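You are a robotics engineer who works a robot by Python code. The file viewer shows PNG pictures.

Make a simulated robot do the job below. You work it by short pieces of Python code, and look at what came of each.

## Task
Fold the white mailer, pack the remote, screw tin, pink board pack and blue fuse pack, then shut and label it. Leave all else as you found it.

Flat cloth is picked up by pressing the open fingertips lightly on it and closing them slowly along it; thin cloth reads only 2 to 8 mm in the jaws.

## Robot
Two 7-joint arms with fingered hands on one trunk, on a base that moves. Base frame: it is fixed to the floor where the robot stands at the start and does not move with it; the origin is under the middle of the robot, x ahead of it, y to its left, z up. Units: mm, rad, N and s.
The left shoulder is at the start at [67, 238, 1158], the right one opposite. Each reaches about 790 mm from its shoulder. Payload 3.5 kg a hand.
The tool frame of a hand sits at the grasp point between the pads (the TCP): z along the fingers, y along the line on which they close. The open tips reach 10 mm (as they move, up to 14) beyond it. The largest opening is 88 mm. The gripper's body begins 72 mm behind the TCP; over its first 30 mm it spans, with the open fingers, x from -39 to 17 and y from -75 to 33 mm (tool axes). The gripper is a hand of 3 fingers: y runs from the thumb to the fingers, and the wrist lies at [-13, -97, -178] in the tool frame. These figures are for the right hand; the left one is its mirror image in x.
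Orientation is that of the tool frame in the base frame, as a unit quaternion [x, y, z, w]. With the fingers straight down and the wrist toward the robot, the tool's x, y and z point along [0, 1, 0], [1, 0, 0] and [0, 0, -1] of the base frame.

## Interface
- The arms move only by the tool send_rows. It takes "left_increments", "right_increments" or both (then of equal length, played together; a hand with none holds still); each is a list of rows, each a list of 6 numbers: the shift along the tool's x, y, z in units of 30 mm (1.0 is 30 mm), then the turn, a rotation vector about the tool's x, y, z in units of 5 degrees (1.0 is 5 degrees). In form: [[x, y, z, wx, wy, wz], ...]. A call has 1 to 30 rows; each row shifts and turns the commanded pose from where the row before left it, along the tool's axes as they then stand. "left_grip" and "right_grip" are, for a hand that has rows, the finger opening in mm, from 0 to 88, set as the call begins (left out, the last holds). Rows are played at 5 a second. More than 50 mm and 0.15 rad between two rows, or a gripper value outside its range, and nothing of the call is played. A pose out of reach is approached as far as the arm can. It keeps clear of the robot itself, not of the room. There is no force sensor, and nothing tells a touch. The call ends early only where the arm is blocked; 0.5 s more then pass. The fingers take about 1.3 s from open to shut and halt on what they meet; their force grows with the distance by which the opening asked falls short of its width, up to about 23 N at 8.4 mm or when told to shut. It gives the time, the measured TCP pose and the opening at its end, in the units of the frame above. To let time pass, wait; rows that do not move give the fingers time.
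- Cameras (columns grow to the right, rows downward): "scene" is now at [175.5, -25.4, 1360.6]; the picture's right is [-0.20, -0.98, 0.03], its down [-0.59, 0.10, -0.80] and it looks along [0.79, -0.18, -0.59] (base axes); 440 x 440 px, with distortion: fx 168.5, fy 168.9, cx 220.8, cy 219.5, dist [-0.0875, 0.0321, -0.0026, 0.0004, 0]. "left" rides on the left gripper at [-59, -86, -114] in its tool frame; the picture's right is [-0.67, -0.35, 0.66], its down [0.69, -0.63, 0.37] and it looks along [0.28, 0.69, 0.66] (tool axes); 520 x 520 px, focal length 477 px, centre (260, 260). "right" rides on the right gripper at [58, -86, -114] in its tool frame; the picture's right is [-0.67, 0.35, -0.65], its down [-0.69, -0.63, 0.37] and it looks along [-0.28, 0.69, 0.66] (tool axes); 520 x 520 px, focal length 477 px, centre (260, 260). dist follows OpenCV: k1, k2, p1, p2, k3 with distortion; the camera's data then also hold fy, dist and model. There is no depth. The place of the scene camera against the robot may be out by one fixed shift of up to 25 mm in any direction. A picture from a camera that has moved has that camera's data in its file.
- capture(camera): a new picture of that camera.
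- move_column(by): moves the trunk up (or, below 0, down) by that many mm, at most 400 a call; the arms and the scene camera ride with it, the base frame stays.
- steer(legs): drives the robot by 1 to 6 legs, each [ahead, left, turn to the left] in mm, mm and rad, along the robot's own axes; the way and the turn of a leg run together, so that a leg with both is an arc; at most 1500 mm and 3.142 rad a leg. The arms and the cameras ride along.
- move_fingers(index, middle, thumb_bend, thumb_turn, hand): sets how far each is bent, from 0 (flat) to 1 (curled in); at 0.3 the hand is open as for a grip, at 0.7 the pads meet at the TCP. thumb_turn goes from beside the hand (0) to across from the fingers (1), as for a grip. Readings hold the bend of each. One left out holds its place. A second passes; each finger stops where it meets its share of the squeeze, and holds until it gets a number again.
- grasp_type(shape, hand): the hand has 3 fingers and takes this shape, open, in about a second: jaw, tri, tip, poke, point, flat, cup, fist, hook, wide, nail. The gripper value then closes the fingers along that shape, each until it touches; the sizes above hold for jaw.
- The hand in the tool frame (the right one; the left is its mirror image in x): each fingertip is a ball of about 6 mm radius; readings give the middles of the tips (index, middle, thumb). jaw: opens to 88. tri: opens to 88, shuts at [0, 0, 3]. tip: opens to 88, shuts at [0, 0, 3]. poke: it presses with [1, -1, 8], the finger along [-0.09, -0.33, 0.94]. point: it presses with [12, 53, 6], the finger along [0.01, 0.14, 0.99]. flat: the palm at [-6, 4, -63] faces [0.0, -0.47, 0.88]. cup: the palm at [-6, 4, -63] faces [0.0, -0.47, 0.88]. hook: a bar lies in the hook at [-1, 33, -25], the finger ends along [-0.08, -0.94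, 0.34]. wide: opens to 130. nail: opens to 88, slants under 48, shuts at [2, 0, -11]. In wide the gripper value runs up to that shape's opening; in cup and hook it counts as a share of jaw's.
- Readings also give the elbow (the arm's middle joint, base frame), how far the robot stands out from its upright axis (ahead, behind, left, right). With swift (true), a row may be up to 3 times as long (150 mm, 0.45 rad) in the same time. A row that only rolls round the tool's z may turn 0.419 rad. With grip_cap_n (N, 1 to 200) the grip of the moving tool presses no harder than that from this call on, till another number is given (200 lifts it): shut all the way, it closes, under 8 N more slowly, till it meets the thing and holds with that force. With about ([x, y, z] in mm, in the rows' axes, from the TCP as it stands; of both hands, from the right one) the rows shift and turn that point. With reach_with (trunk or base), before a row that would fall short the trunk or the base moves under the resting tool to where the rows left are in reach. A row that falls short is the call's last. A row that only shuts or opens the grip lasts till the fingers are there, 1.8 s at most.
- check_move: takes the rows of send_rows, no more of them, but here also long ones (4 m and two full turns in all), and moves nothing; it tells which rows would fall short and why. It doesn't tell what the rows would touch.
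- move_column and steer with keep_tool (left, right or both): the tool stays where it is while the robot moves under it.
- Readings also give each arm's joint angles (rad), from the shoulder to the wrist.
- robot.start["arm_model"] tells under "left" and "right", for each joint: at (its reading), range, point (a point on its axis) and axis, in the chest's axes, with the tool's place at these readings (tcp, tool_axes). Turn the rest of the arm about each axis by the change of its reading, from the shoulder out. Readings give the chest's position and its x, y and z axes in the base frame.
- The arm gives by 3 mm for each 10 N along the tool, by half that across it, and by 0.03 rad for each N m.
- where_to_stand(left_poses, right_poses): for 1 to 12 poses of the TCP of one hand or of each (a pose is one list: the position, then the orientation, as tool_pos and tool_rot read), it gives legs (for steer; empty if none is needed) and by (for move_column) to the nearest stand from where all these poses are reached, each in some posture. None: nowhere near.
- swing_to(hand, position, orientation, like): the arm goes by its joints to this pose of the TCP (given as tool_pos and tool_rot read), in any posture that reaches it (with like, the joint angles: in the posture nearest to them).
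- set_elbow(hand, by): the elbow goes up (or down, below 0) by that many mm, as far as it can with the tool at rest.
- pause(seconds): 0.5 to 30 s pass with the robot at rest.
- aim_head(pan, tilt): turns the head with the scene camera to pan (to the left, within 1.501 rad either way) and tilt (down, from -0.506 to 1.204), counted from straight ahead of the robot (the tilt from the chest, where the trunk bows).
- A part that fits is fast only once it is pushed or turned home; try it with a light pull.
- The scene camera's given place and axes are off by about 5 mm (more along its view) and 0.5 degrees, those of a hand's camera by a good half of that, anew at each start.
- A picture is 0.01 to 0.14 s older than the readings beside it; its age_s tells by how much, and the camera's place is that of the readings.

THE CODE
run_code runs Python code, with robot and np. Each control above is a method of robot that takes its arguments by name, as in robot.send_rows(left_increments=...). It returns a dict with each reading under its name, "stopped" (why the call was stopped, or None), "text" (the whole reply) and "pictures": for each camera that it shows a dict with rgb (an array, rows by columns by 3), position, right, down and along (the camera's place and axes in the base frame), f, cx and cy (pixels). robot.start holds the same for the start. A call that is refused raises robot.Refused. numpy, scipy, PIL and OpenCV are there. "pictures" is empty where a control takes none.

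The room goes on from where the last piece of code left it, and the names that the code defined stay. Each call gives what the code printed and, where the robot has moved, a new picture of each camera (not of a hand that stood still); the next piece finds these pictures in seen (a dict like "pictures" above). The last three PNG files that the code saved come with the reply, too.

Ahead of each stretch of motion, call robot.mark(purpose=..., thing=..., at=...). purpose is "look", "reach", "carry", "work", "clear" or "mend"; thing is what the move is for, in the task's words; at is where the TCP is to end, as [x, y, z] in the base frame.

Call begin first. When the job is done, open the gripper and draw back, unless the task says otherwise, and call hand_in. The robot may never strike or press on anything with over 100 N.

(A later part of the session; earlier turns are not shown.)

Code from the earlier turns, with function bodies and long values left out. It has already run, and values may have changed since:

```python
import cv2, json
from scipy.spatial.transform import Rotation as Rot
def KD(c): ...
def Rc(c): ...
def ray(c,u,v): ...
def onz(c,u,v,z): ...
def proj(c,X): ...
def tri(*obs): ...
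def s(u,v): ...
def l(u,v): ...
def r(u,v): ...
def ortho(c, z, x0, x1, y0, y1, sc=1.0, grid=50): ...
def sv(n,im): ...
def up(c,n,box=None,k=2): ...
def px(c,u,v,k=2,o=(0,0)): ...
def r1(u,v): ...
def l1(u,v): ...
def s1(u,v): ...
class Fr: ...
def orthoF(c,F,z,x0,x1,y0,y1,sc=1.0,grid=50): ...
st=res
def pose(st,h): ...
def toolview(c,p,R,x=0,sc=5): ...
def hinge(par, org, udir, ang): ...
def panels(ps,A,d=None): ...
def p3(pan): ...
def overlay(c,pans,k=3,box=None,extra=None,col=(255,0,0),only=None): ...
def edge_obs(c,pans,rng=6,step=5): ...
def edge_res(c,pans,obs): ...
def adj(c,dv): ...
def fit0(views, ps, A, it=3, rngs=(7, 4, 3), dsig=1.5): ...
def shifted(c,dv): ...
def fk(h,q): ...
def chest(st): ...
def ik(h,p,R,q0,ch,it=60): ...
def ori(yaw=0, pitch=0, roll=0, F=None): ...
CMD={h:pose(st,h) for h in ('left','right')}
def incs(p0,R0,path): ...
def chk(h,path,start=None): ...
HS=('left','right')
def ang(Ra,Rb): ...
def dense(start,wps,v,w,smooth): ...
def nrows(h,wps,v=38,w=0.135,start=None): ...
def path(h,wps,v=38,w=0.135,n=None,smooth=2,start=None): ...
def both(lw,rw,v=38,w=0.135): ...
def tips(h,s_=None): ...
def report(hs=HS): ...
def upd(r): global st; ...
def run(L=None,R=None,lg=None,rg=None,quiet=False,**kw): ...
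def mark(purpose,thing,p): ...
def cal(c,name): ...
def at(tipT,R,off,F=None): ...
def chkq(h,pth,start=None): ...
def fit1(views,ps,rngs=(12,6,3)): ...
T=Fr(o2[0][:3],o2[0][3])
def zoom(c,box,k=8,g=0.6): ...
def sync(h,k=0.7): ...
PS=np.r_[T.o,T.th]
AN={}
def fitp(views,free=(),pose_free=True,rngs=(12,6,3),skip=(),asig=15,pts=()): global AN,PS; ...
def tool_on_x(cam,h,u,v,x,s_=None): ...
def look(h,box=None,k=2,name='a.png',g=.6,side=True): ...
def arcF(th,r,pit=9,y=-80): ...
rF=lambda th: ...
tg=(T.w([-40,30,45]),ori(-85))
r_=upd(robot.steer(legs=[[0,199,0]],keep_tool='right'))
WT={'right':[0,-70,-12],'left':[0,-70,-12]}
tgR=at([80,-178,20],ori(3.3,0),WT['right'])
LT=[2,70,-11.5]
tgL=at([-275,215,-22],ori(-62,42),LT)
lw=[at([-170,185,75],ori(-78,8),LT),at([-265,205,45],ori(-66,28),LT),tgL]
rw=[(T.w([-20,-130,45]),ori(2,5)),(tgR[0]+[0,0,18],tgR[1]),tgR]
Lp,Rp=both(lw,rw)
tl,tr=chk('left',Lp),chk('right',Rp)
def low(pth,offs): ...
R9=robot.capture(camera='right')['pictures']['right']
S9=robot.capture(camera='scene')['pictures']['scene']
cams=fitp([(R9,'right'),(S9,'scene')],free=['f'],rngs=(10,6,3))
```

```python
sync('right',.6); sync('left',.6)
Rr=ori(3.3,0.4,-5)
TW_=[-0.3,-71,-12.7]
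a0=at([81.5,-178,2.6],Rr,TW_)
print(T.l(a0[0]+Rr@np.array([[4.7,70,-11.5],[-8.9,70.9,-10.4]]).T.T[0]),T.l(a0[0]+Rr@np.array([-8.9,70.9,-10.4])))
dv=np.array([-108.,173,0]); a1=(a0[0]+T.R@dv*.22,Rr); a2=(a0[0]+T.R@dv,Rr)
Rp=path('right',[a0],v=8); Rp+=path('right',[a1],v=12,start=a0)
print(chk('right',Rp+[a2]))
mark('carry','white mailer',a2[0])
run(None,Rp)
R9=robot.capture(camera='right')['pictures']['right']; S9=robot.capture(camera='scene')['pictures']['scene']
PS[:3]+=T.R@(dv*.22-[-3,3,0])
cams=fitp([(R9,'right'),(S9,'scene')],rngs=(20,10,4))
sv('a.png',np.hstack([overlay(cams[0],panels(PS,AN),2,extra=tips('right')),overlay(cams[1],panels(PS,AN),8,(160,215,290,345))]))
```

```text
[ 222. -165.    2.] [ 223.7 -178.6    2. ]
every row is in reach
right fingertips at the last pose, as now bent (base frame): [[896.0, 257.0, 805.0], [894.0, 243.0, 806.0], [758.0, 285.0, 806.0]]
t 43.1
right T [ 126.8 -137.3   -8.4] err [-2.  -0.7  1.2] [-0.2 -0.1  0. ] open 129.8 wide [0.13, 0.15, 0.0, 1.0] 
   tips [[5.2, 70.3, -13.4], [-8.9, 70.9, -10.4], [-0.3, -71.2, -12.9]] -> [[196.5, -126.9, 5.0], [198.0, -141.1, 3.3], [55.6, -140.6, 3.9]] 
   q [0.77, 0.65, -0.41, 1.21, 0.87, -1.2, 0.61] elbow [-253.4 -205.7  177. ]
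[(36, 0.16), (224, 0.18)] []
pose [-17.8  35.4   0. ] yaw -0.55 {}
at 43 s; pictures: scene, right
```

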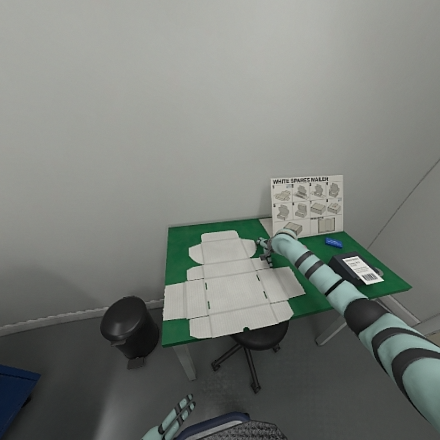

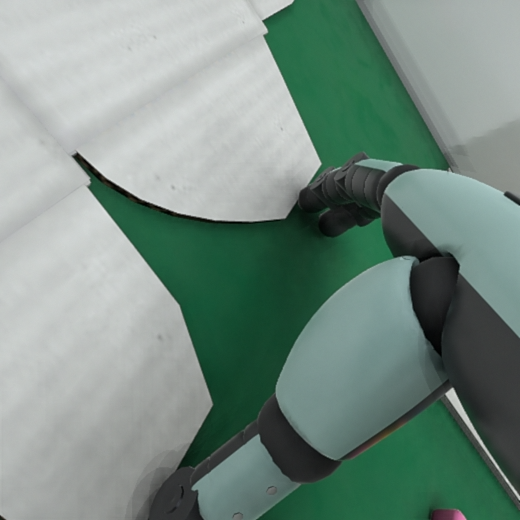

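```python
p,R=CMD['right']; dv=np.array([-88.,135,0])
a2=(p+T.R@dv,R)
mark('carry','white mailer',a2[0])
run(None,path('right',[a2],v=17))
R9=robot.capture(camera='right')['pictures']['right']; S9=robot.capture(camera='scene')['pictures']['scene']
PS[:3]+=T.R@dv
cams=fitp([(R9,'right'),(S9,'scene')],free=['f','sL','tL','iL'],rngs=(20,10,4),asig=4)
sv('a.png',overlay(cams[1],panels(PS,AN),8,(110,230,290,390),extra=np.vstack([tips('left'),tips('right')])))
```

```text
t 45.9
right T [39.1 -1.5 -6.6] err [-1.6  0.2  3. ] [-0.2  0.1 -0.2] open 129.8 wide [0.13, 0.15, 0.0, 1.0] 
   tips [[4.9, 70.8, -11.8], [-8.9, 70.9, -10.4], [-0.3, -71.2, -12.9]] -> [[109.4, 8.3, 5.1], [110.3, -5.6, 4.9], [-32.1, -4.4, 5.9]] 
   q [0.61, 0.47, -0.48, 1.68, 0.69, -1.61, 1.06] elbow [-287.6 -166.7  119.7]
[(2, 3.83), (201, 0.14)] []
pose [-98.4 123.8   0. ] yaw 8.46 {'f': (-0.6, 1.4), 'sL': (-0.2, 1.1), 'tL': (0.2, 3.0), 'iL': (0.2, 3.1)}
at 46 s; pictures: scene, right, a.png
```

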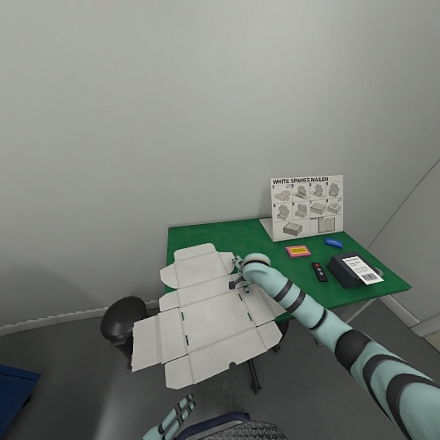

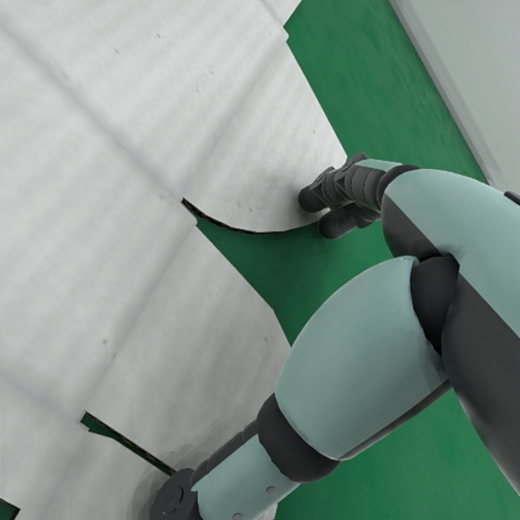

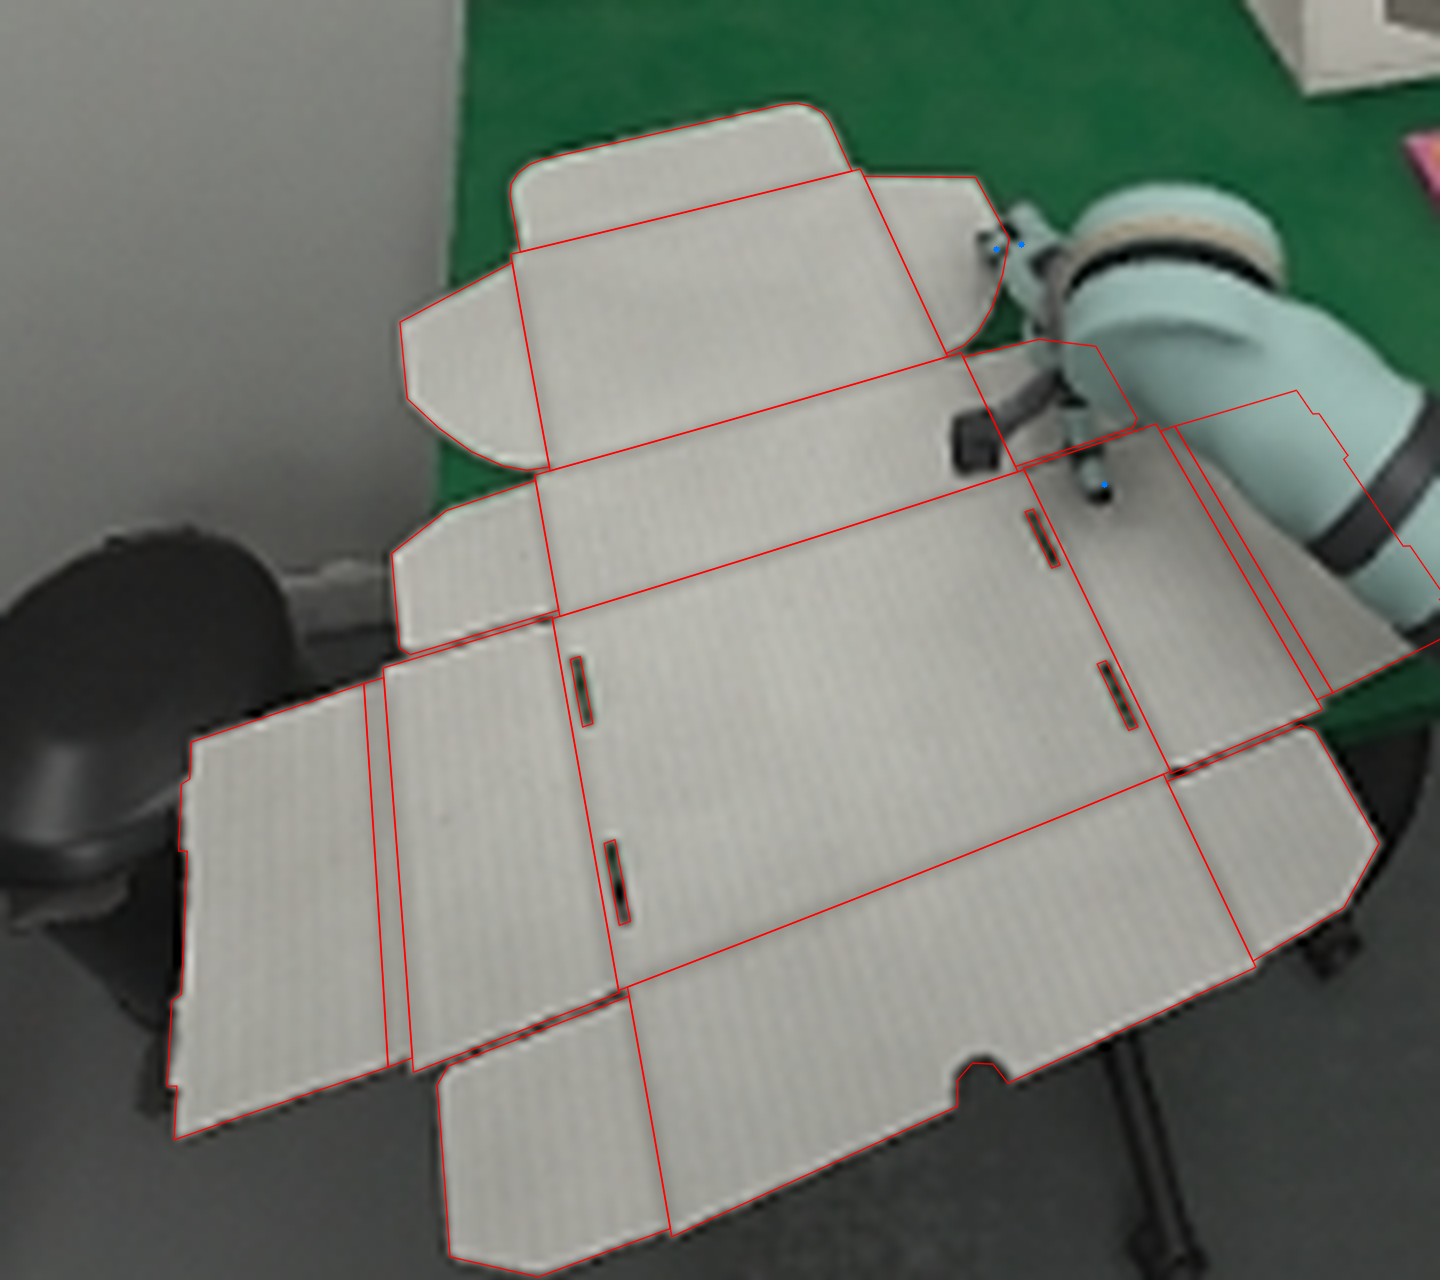

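```python
AN={}
cams=fitp([(R9,'right'),(S9,'scene')],rngs=(10,4))
def getB(): return Fr(PS[:3],PS[3])
B=getB()
LM=[9.3,70.7,-11.5]
def arcL(th,yaw,y=50,r=50,off=9.0,pit=42):
    t=np.radians(th)
    return at([-69.3-r*np.cos(t)-off*np.sin(t),y,-1.3+r*np.sin(t)-off*np.cos(t)],ori(yaw,pit,0,B),LM,B)
pre=at([-122,55,-34],ori(-72,42,0,B),LM,B)
Lp=path('left',[pre],v=25)
fold=[arcL(t,np.interp(t,[0,40,110],[-72,-70,-58])) for t in (-10,0,10,22,35,48,61,74,86,97,105,110)]
print(chk('left',Lp+fold))
for p,R in [CMD['left']]+Lp[::2]+fold[::2]: print(T.l(p+R@np.array([-59,-86,-114]))-[-514.6,177.9,0],end=' ')
hold=(B.w([0,-88,14]),ori(90,0,0,B))
Rp=path('right',[(CMD['right'][0]+T.R@[-15,0,24],CMD['right'][1]),hold]); print(chk('right',Rp))
```

```text
[(31, 0.14), (202, 0.15)] []
pose [-97.9 119.2   0. ] yaw 8.38 {}
left hand would fall short: row 4, 5, 6 (row 4: the arm would meet the robot's body; short by 19.0 mm and 0.0 rad; another posture of the arm reaches the last pose; with reach_with the robot looks for a place from which the rows are in reach)
left fingertips at the last pose, as now bent (base frame): [[661.0, 477.0, 850.0], [675.0, 481.0, 850.0], [625.0, 576.0, 756.0]]
[ 99.8 171.4 -51.4] [106.5 162.7 -53.1] [128.9 133.7 -58.7] [144.6 113.4 -62.7] [150.3 109.2 -47.5] [146.1 107.5 -30.2] [147.8 105.   -8.7] [153.2  96.8   9.4] [164.   87.7  19.3] [174.7  80.6  20.6] every row is in reach
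right fingertips at the last pose, as now bent (base frame): [[718.0, 407.0, 829.0], [732.0, 406.0, 828.0], [702.0, 267.0, 830.0]]
at 46 s; pictures: scene
```

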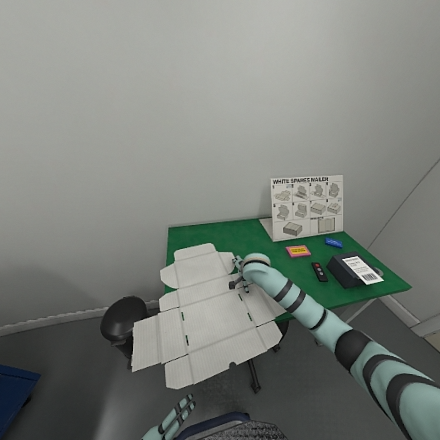

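```python
ps_=PS.copy()
fitp([(S9,'scene')],rngs=(10,4)); PS=ps_.copy(); cams=fitp([(R9,'right')],rngs=(10,4)); PS=ps_.copy()
sv('a.png',overlay(cal(R9,'right'),panels(PS,AN),2,extra=tips('right')))
for y,y0,y1,pit in ((62,-76,-62,42),(70,-76,-62,42),(62,-72,-60,32),(72,-72,-60,32)):
    pre=at([-120,y+6,-34],ori(y0-2,pit,0,B),LM,B)
    Lp=path('left',[pre],v=25)
    fold=[arcL(t,np.interp(t,[0,40,110],[y0,y0+2,y1]),y=y,pit=pit) for t in (-10,0,10,22,35,48,61,74,86,97,105,110)]
    print(y,y0,pit,chk('left',Lp+fold).split('\n')[0][:150])
```

```text
[(205, 0.16)] []
pose [-97.9 120.4   0. ] yaw 8.39 {}
[(31, 0.16)] []
pose [-97.7 118.2   0. ] yaw 8.45 {}
62 -76 42 every row is in reach
70 -76 42 every row is in reach
62 -72 32 every row is in reach
72 -72 32 every row is in reach
at 46 s; pictures: scene, a.png
```

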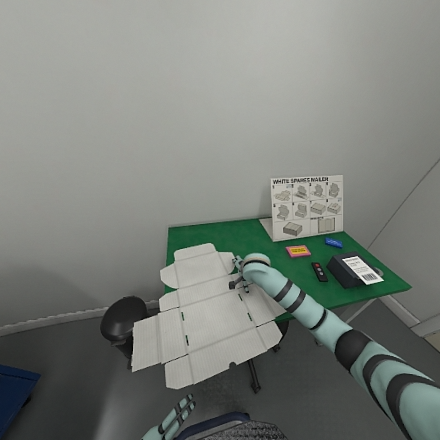

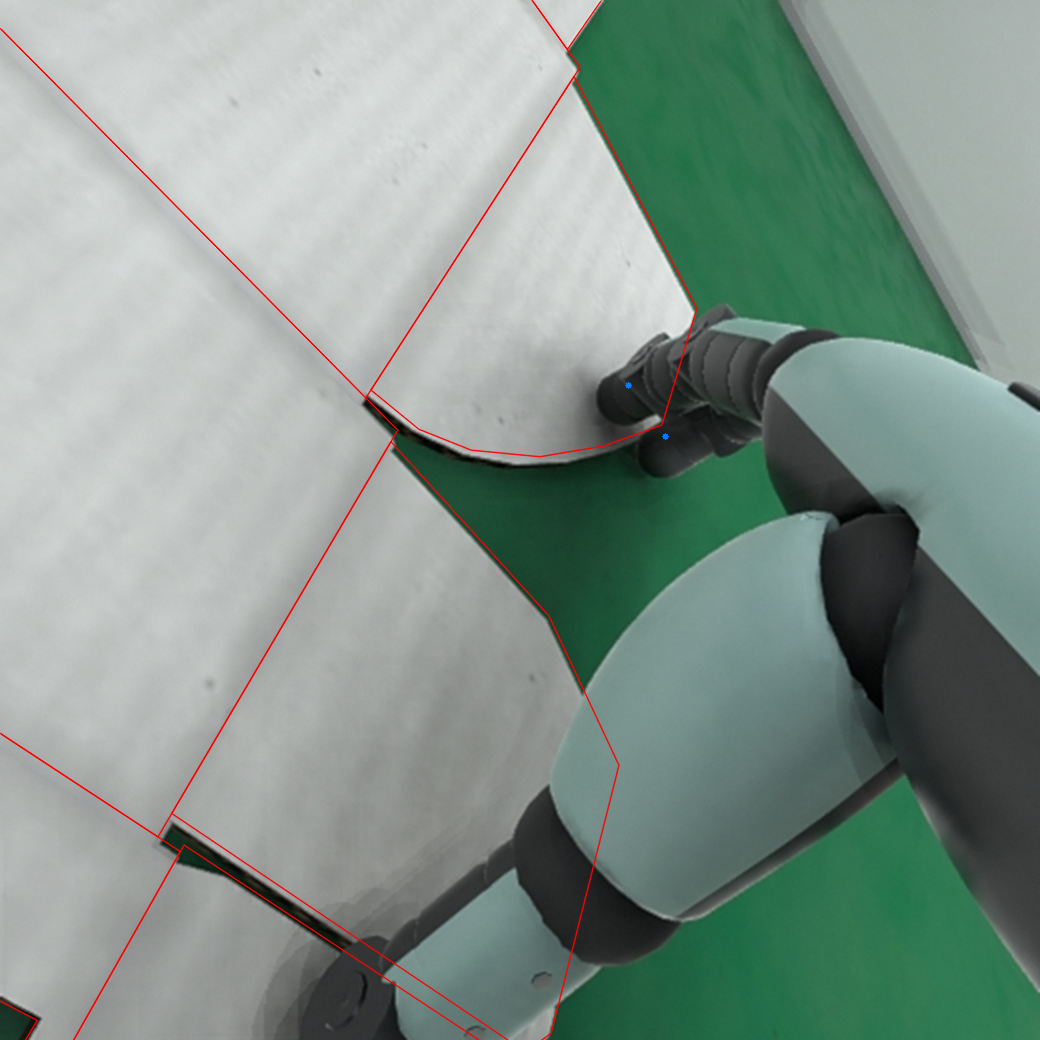

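```python
B=getB()
y,y0,y1,pit=66,-75,-61,38
pre=at([-120,y+6,-34],ori(y0-2,pit,0,B),LM,B)
hold=(B.w([0,-88,14]),ori(90,0.5,0,B)); press=(B.w([0,-88,-8.2]),hold[1])
Rp=path('right',[(CMD['right'][0]+T.R@[-12,0,24],CMD['right'][1]),hold]); Rp+=path('right',[press],v=10,start=hold)
Lp=path('left',[pre],n=10)
fold=[arcL(t,np.interp(t,[0,40,110],[y0,y0+2,y1]),y=y,pit=pit) for t in (-12,-2,9,22,35,48,61,74,86,97,105,110)]
tl=chk('left',Lp+fold); print(tl)
if tl.startswith('every'):
    mark('reach','white mailer',press[0])
    run(Lp,Rp)
    R9=robot.capture(camera='right')['pictures']['right']; S9=robot.capture(camera='scene')['pictures']['scene']
    cams=fitp([(R9,'right'),(S9,'scene')],free=['f'],rngs=(12,6,3))
    sv('a.png',overlay(cams[1],panels(PS,AN),6,(110,230,310,400),extra=np.vstack([tips('left'),tips('right')])))
```

```text
every row is in reach
left fingertips at the last pose, as now bent (base frame): [[663.0, 493.0, 850.0], [677.0, 497.0, 850.0], [630.0, 600.0, 764.0]]
t 50.2
left T [-254.6  213.5  -87.1] err [-1.1 -1.4 -0.5] [ 0.1 -0.2 -0.1] open 129.9 wide [0.13, 0.15, 0.0, 1.0] 
   tips [[-4.8, 70.7, -12.0], [9.3, 70.7, -11.5], [1.7, -71.5, -12.1]] -> [[-241.6, 166.6, -34.2], [-228.4, 171.4, -34.5], [-276.1, 273.6, -121.5]] 
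   q [-0.32, 0.22, -0.34, 1.89, 1.72, -1.02, -1.31] elbow [-575.7  471.5   75.5]
right T [-87.   33.3  -5.7] err [-2.   1.1  2.5] [ 0.1 -0.3  0. ] open 129.7 wide [0.13, 0.15, 0.0, 1.0] 
   tips [[4.6, 69.7, -13.0], [-10.3, 71.0, -12.0], [-0.3, -71.2, -12.9]] -> [[-101.8, 101.4, 8.0], [-87.2, 104.9, 7.1], [-76.4, -37.2, 6.5]] 
   q [0.64, 0.76, -0.62, 1.71, 1.92, -1.56, -0.58] elbow [-291.6 -236.5  166.3]
[(71, 0.21), (218, 0.17)] []
pose [-91.5 117.8   0. ] yaw 8.49 {'f': (-1.0, 1.3)}
at 50 s; pictures: scene, right, left, a.png
```

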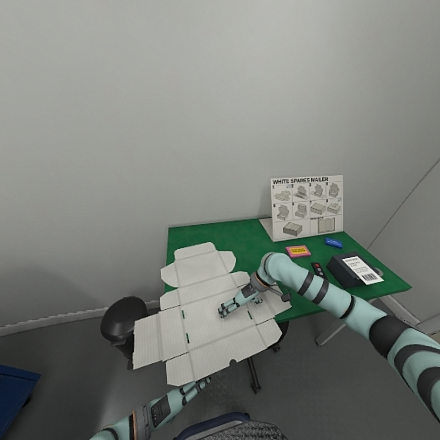

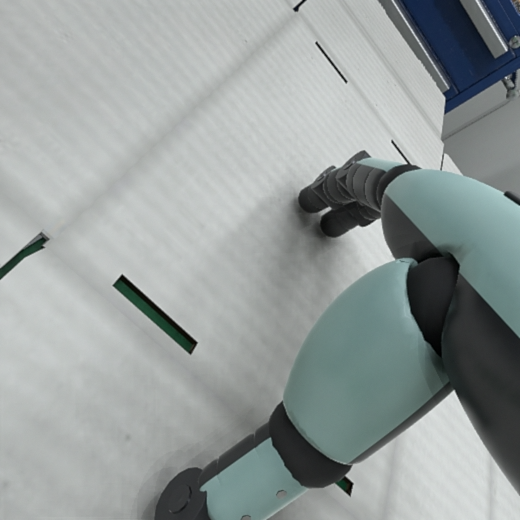

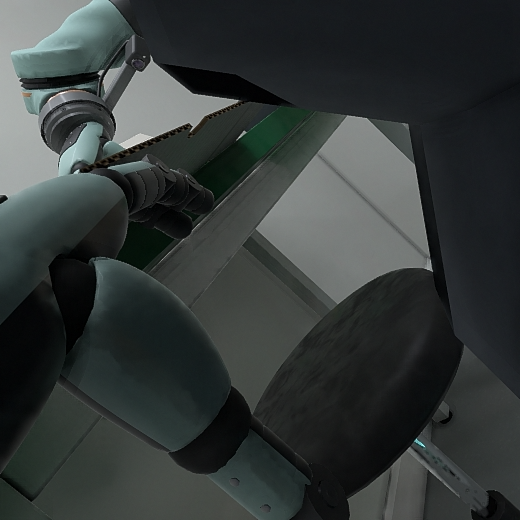

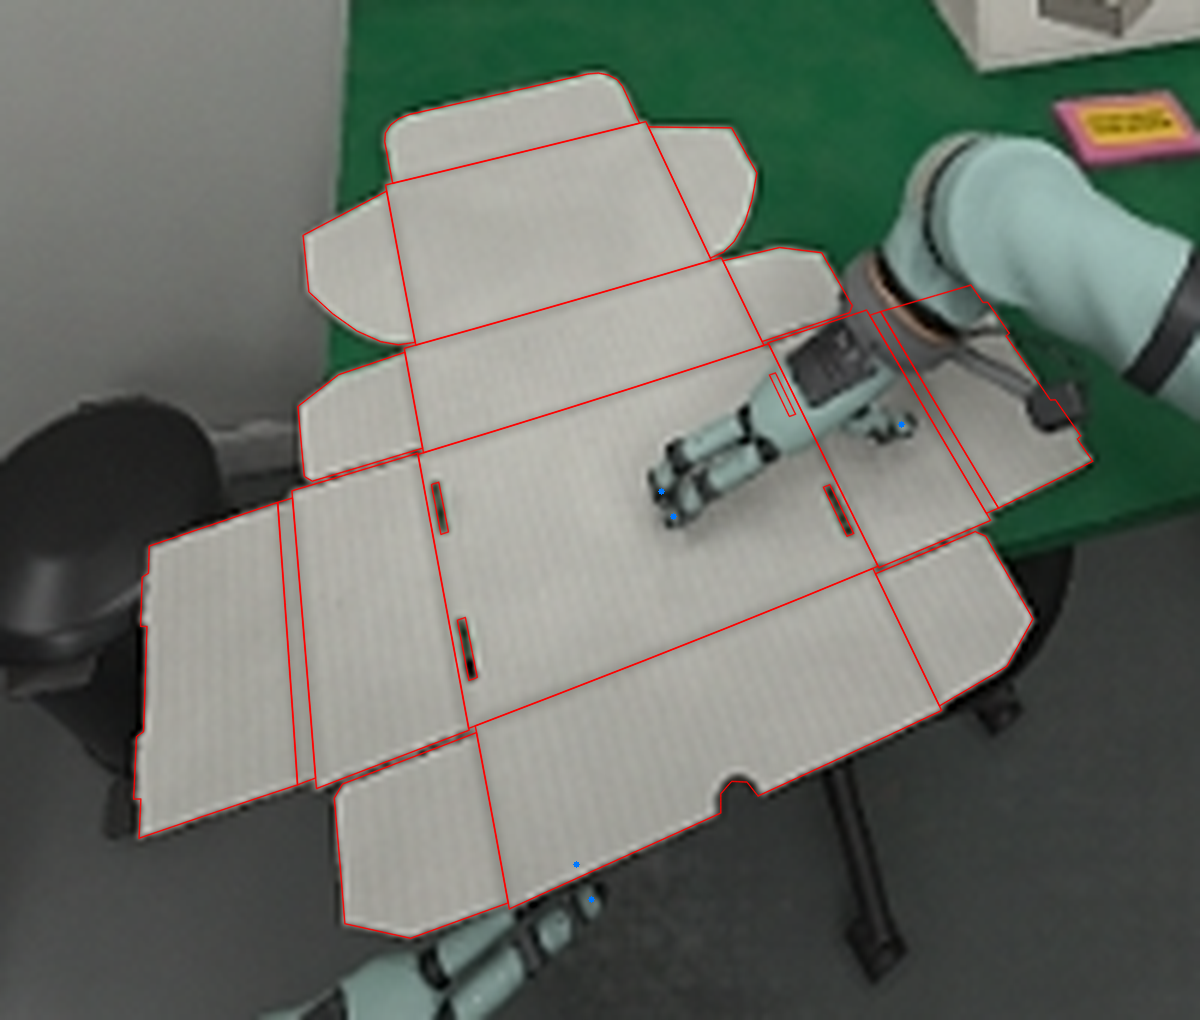

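```python
B=getB(); sync('left',.5)
fold=[arcL(t,np.interp(t,[0,40,110],[y0,y0+2,y1]),y=y,pit=pit) for t in (-20,-10,0,11,23,35,48,61,74,86,97,105,110)]
mark('work','white mailer',fold[-1][0])
run(fold); report(('right',))
def grab(names=('left','right','scene')): return {k:robot.capture(camera=k)['pictures'][k] for k in names}
C=grab(); AN['f']=110
def show(C,sbox=(130,210,330,390),k=5,ks=2,hands=('left','right')):
    pn=panels(PS,AN); ex=np.vstack([tips('left'),tips('right')])
    sv('s.png',overlay(cal(C['scene'],'scene'),pn,k,sbox,extra=ex))
    if hands: sv('h.png',np.hstack([overlay(cal(C[h],h),pn,ks,extra=ex) for h in hands]))
show(C)
```

```text
t 53.3
left T [-197.1  207.6   -3.3] err [1.1 0.6 0.5] [-0.1 -0.4 -0.3] open 129.9 wide [0.13, 0.14, 0.0, 1.0] 
   tips [[-4.8, 70.7, -12.0], [9.8, 71.1, -11.9], [1.7, -71.5, -12.1]] -> [[-172.1, 166.3, 50.0], [-160.2, 174.9, 50.2], [-234.1, 259.4, -38.2]] 
   q [-0.29, 0.22, -0.41, 2.17, 1.19, -0.76, -0.79] elbow [-565.   466.7   70.2]
right T [-86.   33.4  -4.9] err [-1.   1.2  3.3] [ 0.5 -0.2 -0.2] open 129.2 wide [0.12, 0.16, 0.0, 1.0] 
   tips [[6.3, 70.7, -11.6], [-7.7, 70.5, -10.8], [-1.0, -70.7, -13.3]] -> [[-102.3, 102.3, 7.8], [-88.4, 104.1, 7.1], [-75.0, -36.7, 7.2]] 
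   q [0.64, 0.75, -0.61, 1.7, 1.92, -1.55, -0.59] elbow [-289.9 -233.7  165.9]
at 53 s; pictures: scene, left, s.png
```

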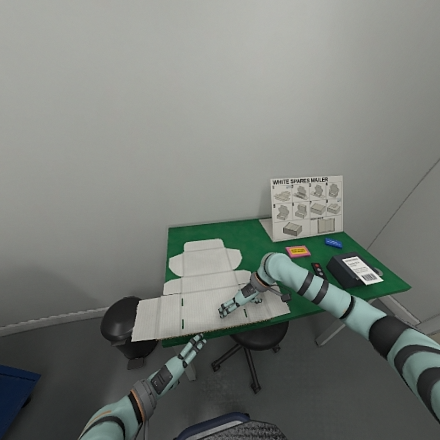

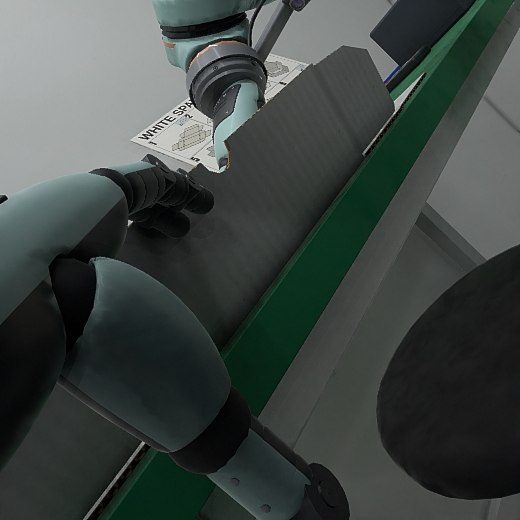

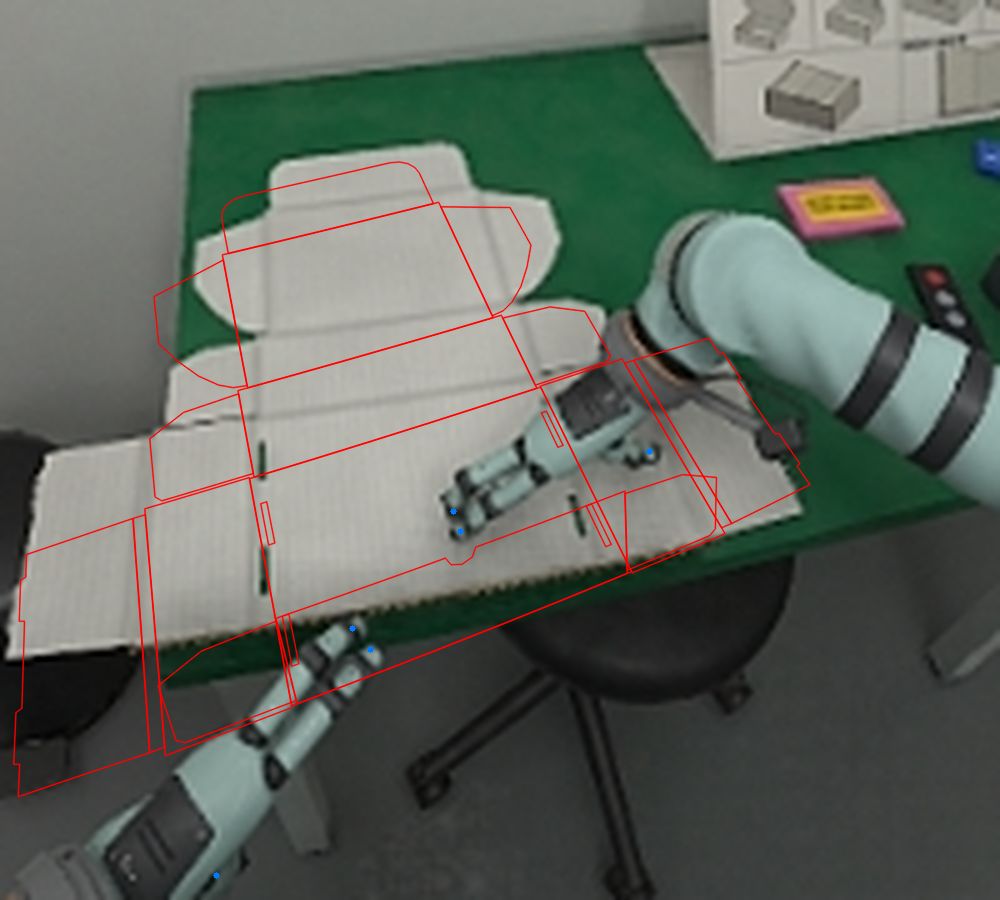

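```python
cs=cal(C['scene'],'scene')
def sp(u,v,z=0,box=(130,210),k=5,c=None): return T.l(onz(c or cs,box[0]+(u+.5)/k-.5,box[1]+(v+.5)/k-.5,T.o[2]+z))
a,b=sp(262,460),sp(262,570); print(a,b,sp(577,515))
yaw=np.arctan2(*(a-b)[[1,0]]); cen=(a+b)/2-Rot.from_euler('z',yaw).apply([0,101.2,0])
PS=np.r_[T.w([cen[0],cen[1],0]),T.th+yaw]; AN={'f':78}
cams=fitp([(C['scene'],'scene')],rngs=(14,8,4),skip=('f','efL','efR'))
cams=fitp([(C['scene'],'scene'),(C['right'],'right')],rngs=(8,4),skip=('f','efL','efR'))
show(C)
```

```text
[-27.3 225.2   0. ] [-100.   227.4    0. ] [-103.4   24.     0. ]
[(144, 0.17)] []
pose [-66.1 124.4   0. ] yaw -0.94 {}
[(141, 0.16), (62, 0.22)] []
pose [-65.5 124.3   0. ] yaw -1.03 {}
at 53 s; pictures: s.png
```

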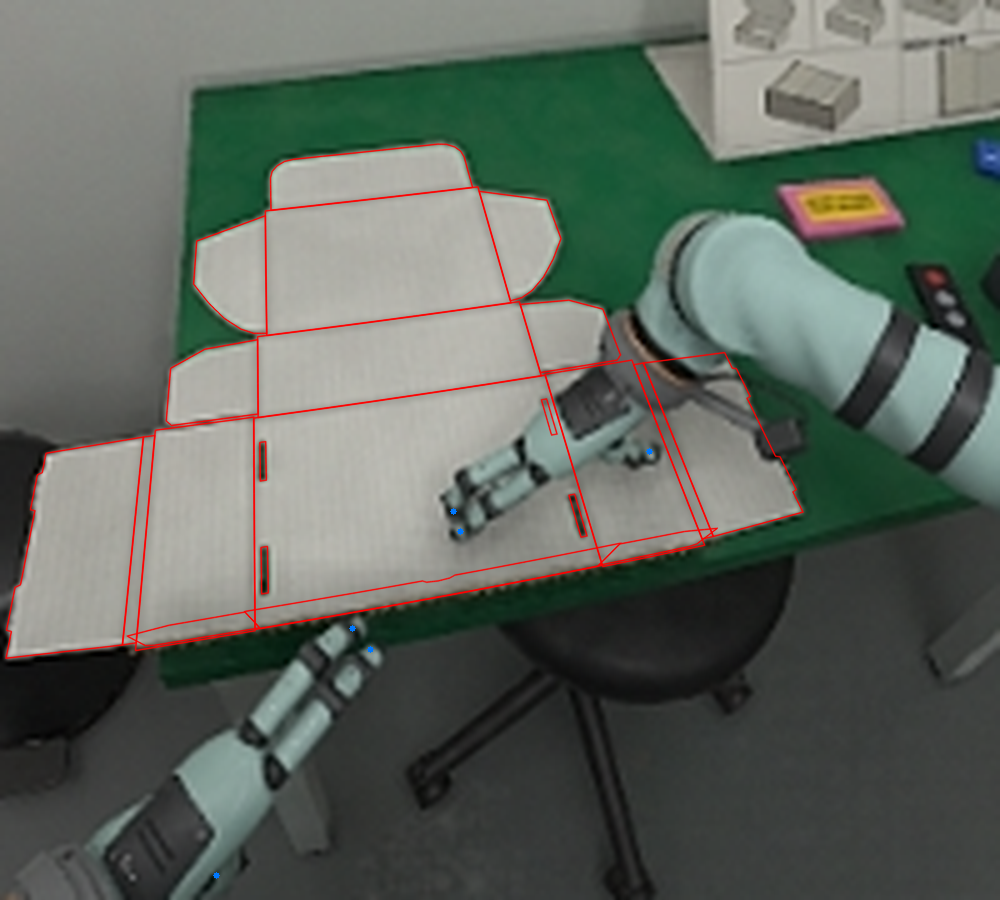

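```python
AN['f']=68
cams=fitp([(C['scene'],'scene')],free=['f'],pose_free=False,rngs=(6,4),skip=('efL','efR'))
print('contact',getB().l(tips('left')))
B=getB(); sync('left',.5)
pre=arcL(28,-66,y=30,pit=36,r=52)
Lp=path('left',[at(B.l(tips('left')[1])+[-16,-10,-14],CMD['left'][1],LM,B),pre],n=8)
p,R=CMD['right']; Rh_=ori(90,0.5,0,B)
w=[(p+[0,0,14],R),(B.w([8,-12,6]),Rh_)]
press=(B.w([8,-12,-11]),Rh_)
Rp=[CMD['right']]*3+path('right',w,v=25,smooth=1); Rp+=path('right',[press],v=8,start=w[-1])
tl=chk('left',Lp); print(tl[:100]); print(chk('right',Rp)[:100]); print(T.l(pre[0]+pre[1]@LM))
```

```text
[(143, 0.16)] []
pose [-65.6 124.3   0. ] yaw -0.98 {'f': (68.0, 15.0)}
contact [[-107.2   40.2   50. ]
 [ -95.5   48.9   50.2]
 [-170.8  132.1  -38.2]]
every row is in reach
left fingertips at the last pose, as now bent (base frame): [[641.0, 484.0, 81
every row is in reach
right fingertips at the last pose, as now bent (base frame): [[778.0, 476.0, 8
[-184.5  156.4   15.2]
at 53 s; pictures: scene
```

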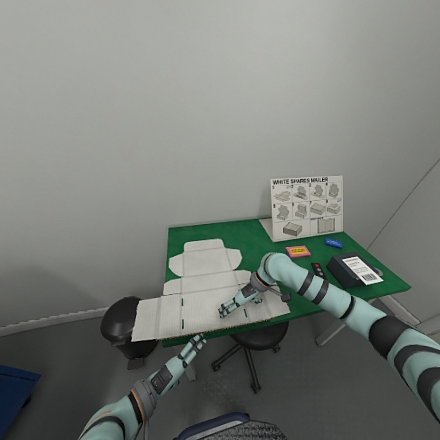

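```python
mark('mend','white mailer',press[0])
run(Lp,Rp)
C=grab(); AN['f']=40
cams=fitp([(C['scene'],'scene'),(C['right'],'right')],rngs=(10,6,4),skip=('f','efL','efR'))
show(C); 
```

```text
t 56.3
left T [-212.8  199.6  -35.1] err [-0.   0.5  0.6] [-0.3  0.2  0.2] open 129.4 wide [0.13, 0.15, 0.0, 1.0] 
   tips [[-4.8, 70.7, -12.0], [9.5, 72.6, -11.0], [1.7, -71.5, -12.1]] -> [[-197.3, 151.9, 16.3], [-183.3, 155.5, 16.6], [-236.9, 259.8, -67.5]] 
   q [-0.14, 0.39, -0.49, 2.04, 1.46, -0.8, -0.92] elbow [-521.5  518.5   73.7]
right T [-60.  113.5  -7.3] err [-2.2  1.3  3.7] [0.4 0.1 0.2] open 129.1 wide [0.12, 0.14, 0.0, 1.0] 
   tips [[6.3, 70.7, -11.6], [-8.9, 71.7, -12.3], [0.1, -70.6, -14.3]] -> [[-65.2, 184.1, 5.4], [-50.0, 184.9, 6.1], [-61.0, 42.7, 5.9]] 
   q [0.74, 0.56, -0.68, 1.62, 1.69, -1.46, -0.37] elbow [-254.6 -180.9  151.3]
[(130, 0.16), (34, 0.23)] []
pose [-58.1 122.1   0. ] yaw -1.48 {}
at 56 s; pictures: scene, right, left, s.png
```

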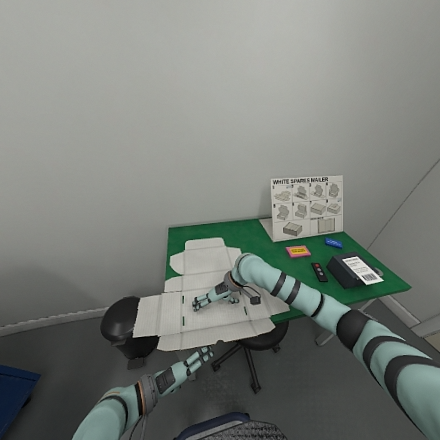

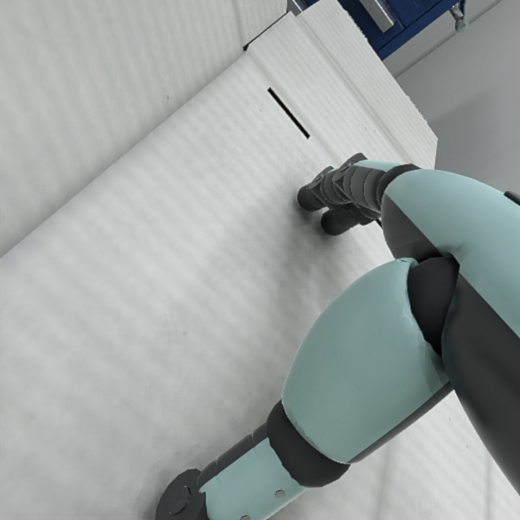

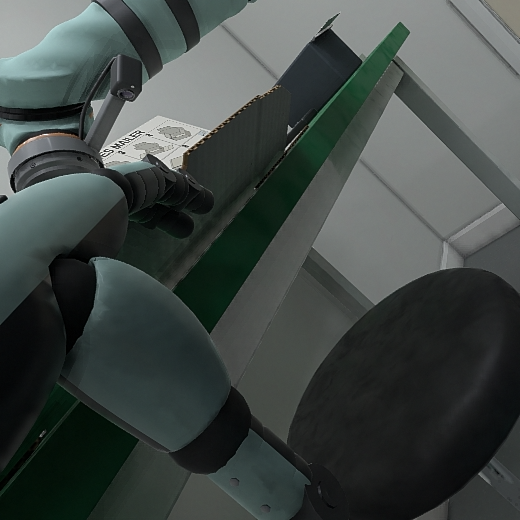

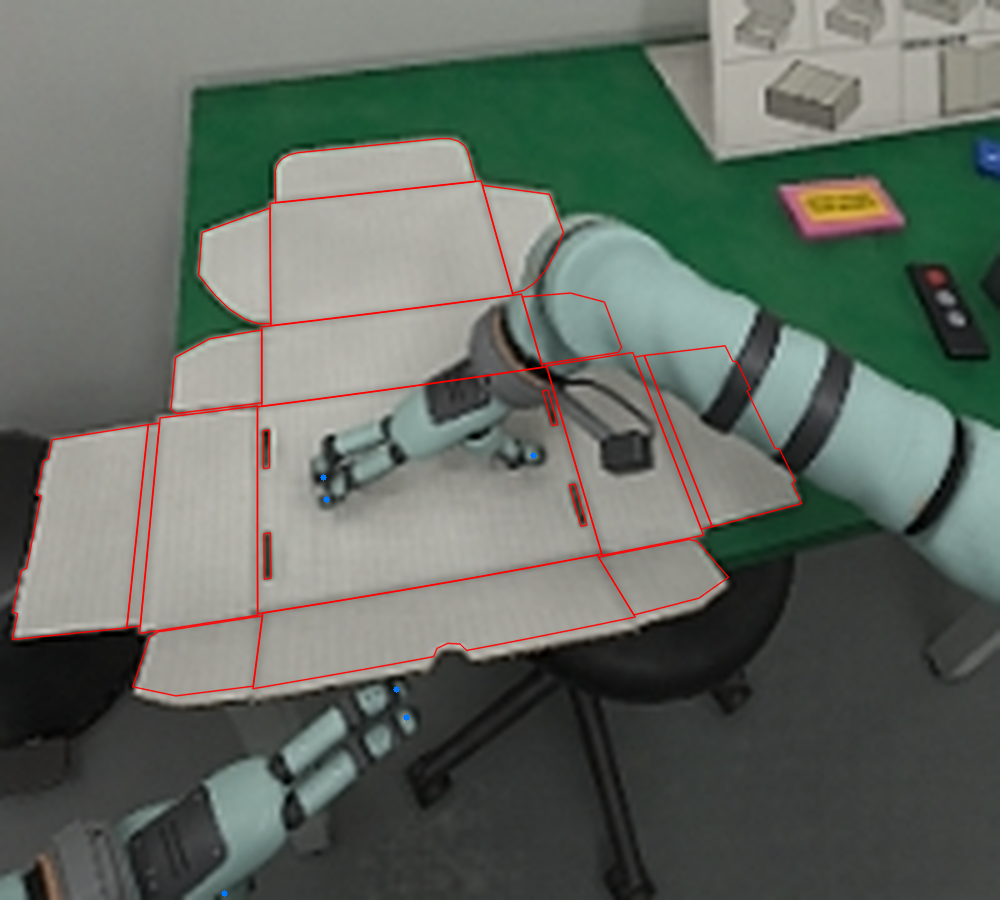

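```python
AN['f']=34
cams=fitp([(C['scene'],'scene'),(C['right'],'right')],free=['f'],rngs=(8,5,4))
B=getB(); t_=B.l(tips('left')); print(t_, [round(np.degrees(np.arctan2(q[2]+1.3,-69.3-q[0])),1) for q in t_[:2]])
pn=panels(PS,AN)
sv('h.png',np.hstack([overlay(cal(C['left'],'left'),pn,3,(60,0,420,360)),overlay(cal(C['scene'],'scene'),pn,8,(145,270,290,405))[:1080]]))
```

```text
[(180, 0.17), (50, 0.17)] []
pose [-57.7 122.8   0. ] yaw -1.53 {'f': (34.3, 0.4)}
[[-140.3   25.4   16.3]
 [-126.4   29.4   16.6]
 [-182.8  132.3  -67.5]] [np.float64(13.9), np.float64(17.4)]
at 56 s; pictures: none, as the robot has not moved
```

```python
B=getB(); sync('left',.5)
fold=[arcL(t,np.interp(t,[30,130],[-66,-55]),y=26,pit=36,r=np.interp(t,[30,130],[55,50]),off=8.5) for t in (30,38,50,63,76,89,101,112,121,127,130)]
p,R=CMD['right']; Rp=[(p+[0,0,-1],R),(p+[0,0,-2],R)]
print(chk('left',fold)[:60])
mark('work','white mailer',fold[-1][0])
run(fold,Rp)
C=grab(); AN['f']=130
cams=fitp([(C['scene'],'scene'),(C['right'],'right')],rngs=(10,6,4),skip=('f','efL','efR'))
def show(C,sbox=(130,210,330,390),k=5,hands=('left','right')):
    pn=panels(PS,AN); ex=np.vstack([tips('left'),tips('right')])
    sv('s.png',overlay(cal(C['scene'],'scene'),pn,k,sbox,extra=ex))
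    if hands:
        a=np.hstack([overlay(cal(C[h],h),pn,2,extra=ex) for h in hands]); sv('h.png',cv2.resize(a,None,fx=.8,fy=.8,interpolation=cv2.INTER_AREA))
show(C)
```

```text
every row is in reach
left fingertips at the last pose, as n
t 59.0
left T [-136.5  186.1   -7.7] err [-0.2 -0.7  0.7] [-0.2 -0.3 -0.4] open 130.0 wide [0.13, 0.12, 0.0, 1.0] 
   tips [[-4.8, 70.7, -12.0], [9.9, 75.1, -12.6], [1.7, -71.5, -12.1]] -> [[-113.4, 141.7, 43.9], [-99.4, 147.0, 47.0], [-170.2, 241.4, -40.4]] 
   q [-0.02, 0.22, -0.41, 1.99, 1.19, -0.83, -0.65] elbow [-481.7  470.1   52.9]
right T [-59.8 113.8  -6.8] err [-2.   1.6  6.2] [ 0.7 -0.3  0.3] open 129.6 wide [0.13, 0.15, 0.0, 1.0] 
   tips [[4.9, 69.9, -11.3], [-8.9, 72.7, -11.0], [0.0, -71.0, -12.6]] -> [[-63.9, 183.5, 5.9], [-50.1, 186.1, 5.8], [-60.8, 42.5, 4.3]] 
   q [0.74, 0.56, -0.68, 1.62, 1.69, -1.45, -0.38] elbow [-260.6 -178.1  151.5]
[(112, 0.15), (21, 0.14)] []
pose [-56.8 122.7   0. ] yaw -1.42 {}
at 59 s; pictures: scene, left, s.png, h.png
```

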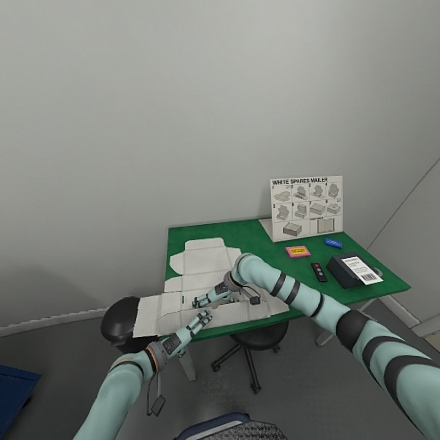

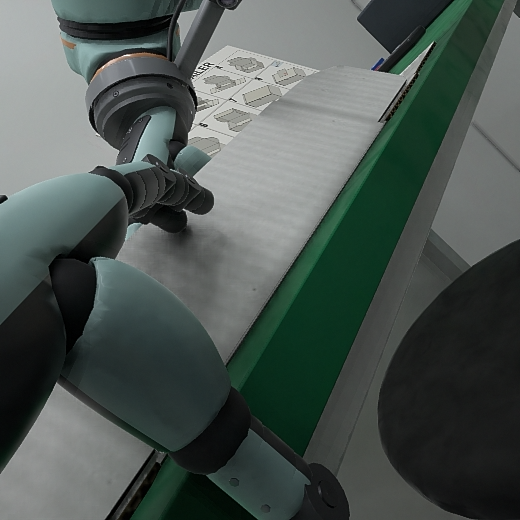

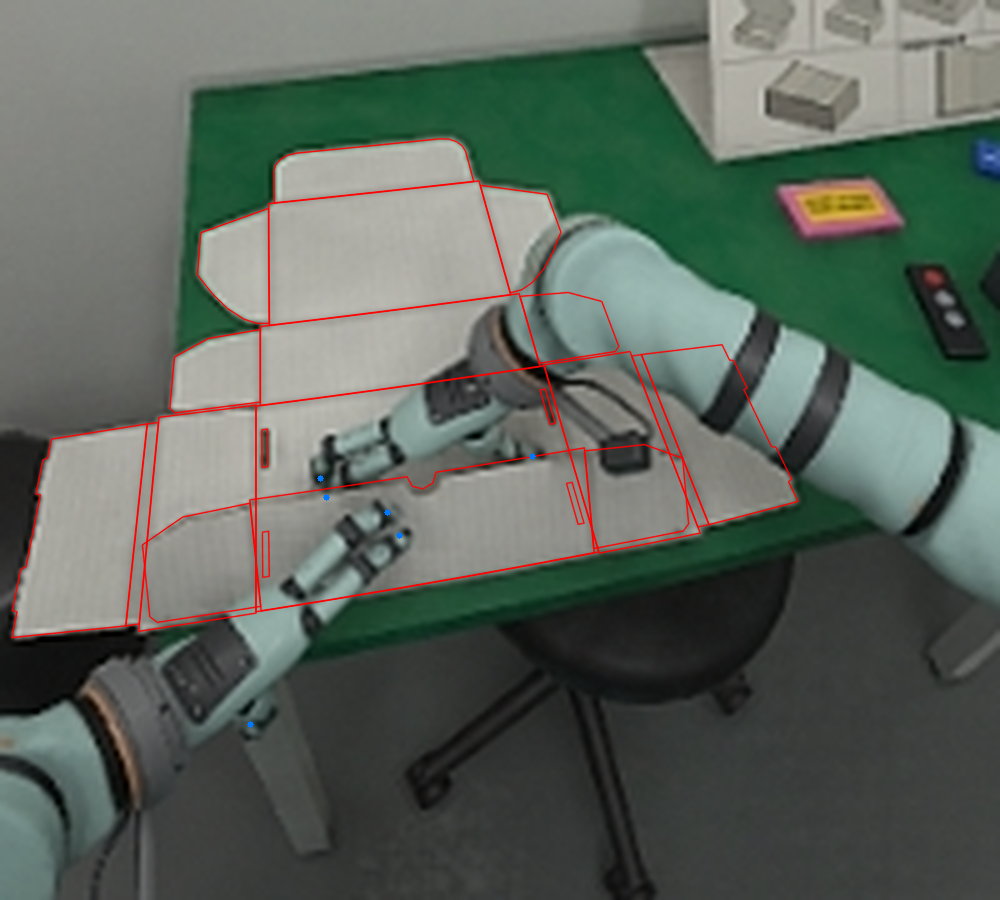

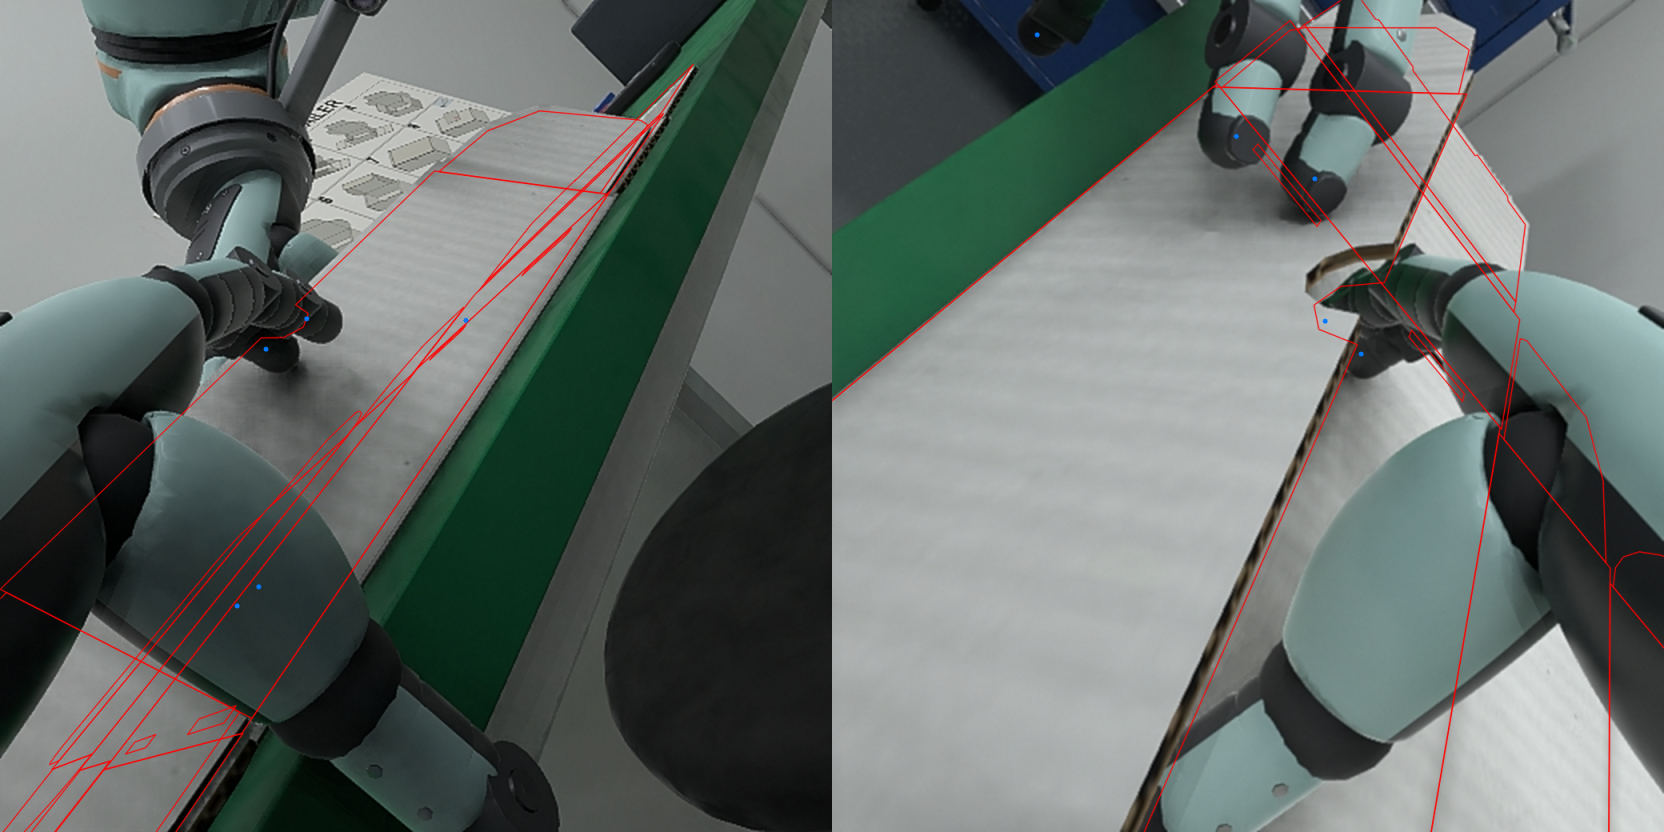

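```python
B=getB()
Rl=ori(-60,34,0,B)
w=[at([-75,30,58],ori(-57,35,0,B),LM,B),at([-122,55,55],Rl,LM,B)]
mark('clear','white mailer',w[-1][0])
run(path('left',w,v=22))
C=grab(); AN['f']=85
show(C)
```

```text
t 60.5
left T [-210.9  221.7    5.9] err [-0.4 -0.4 -0. ] [-0.1 -0.1  0.1] open 130.0 wide [0.13, 0.15, 0.0, 1.0] 
   tips [[-4.8, 70.7, -12.0], [9.2, 71.5, -11.0], [1.7, -71.5, -12.1]] -> [[-190.3, 174.0, 55.5], [-177.4, 179.6, 55.1], [-241.1, 280.4, -24.2]] 
   q [-0.2, 0.39, -0.41, 2.23, 1.28, -0.88, -0.64] elbow [-537.7  518.3   73.5]
at 61 s; pictures: scene, left, s.png, h.png
```

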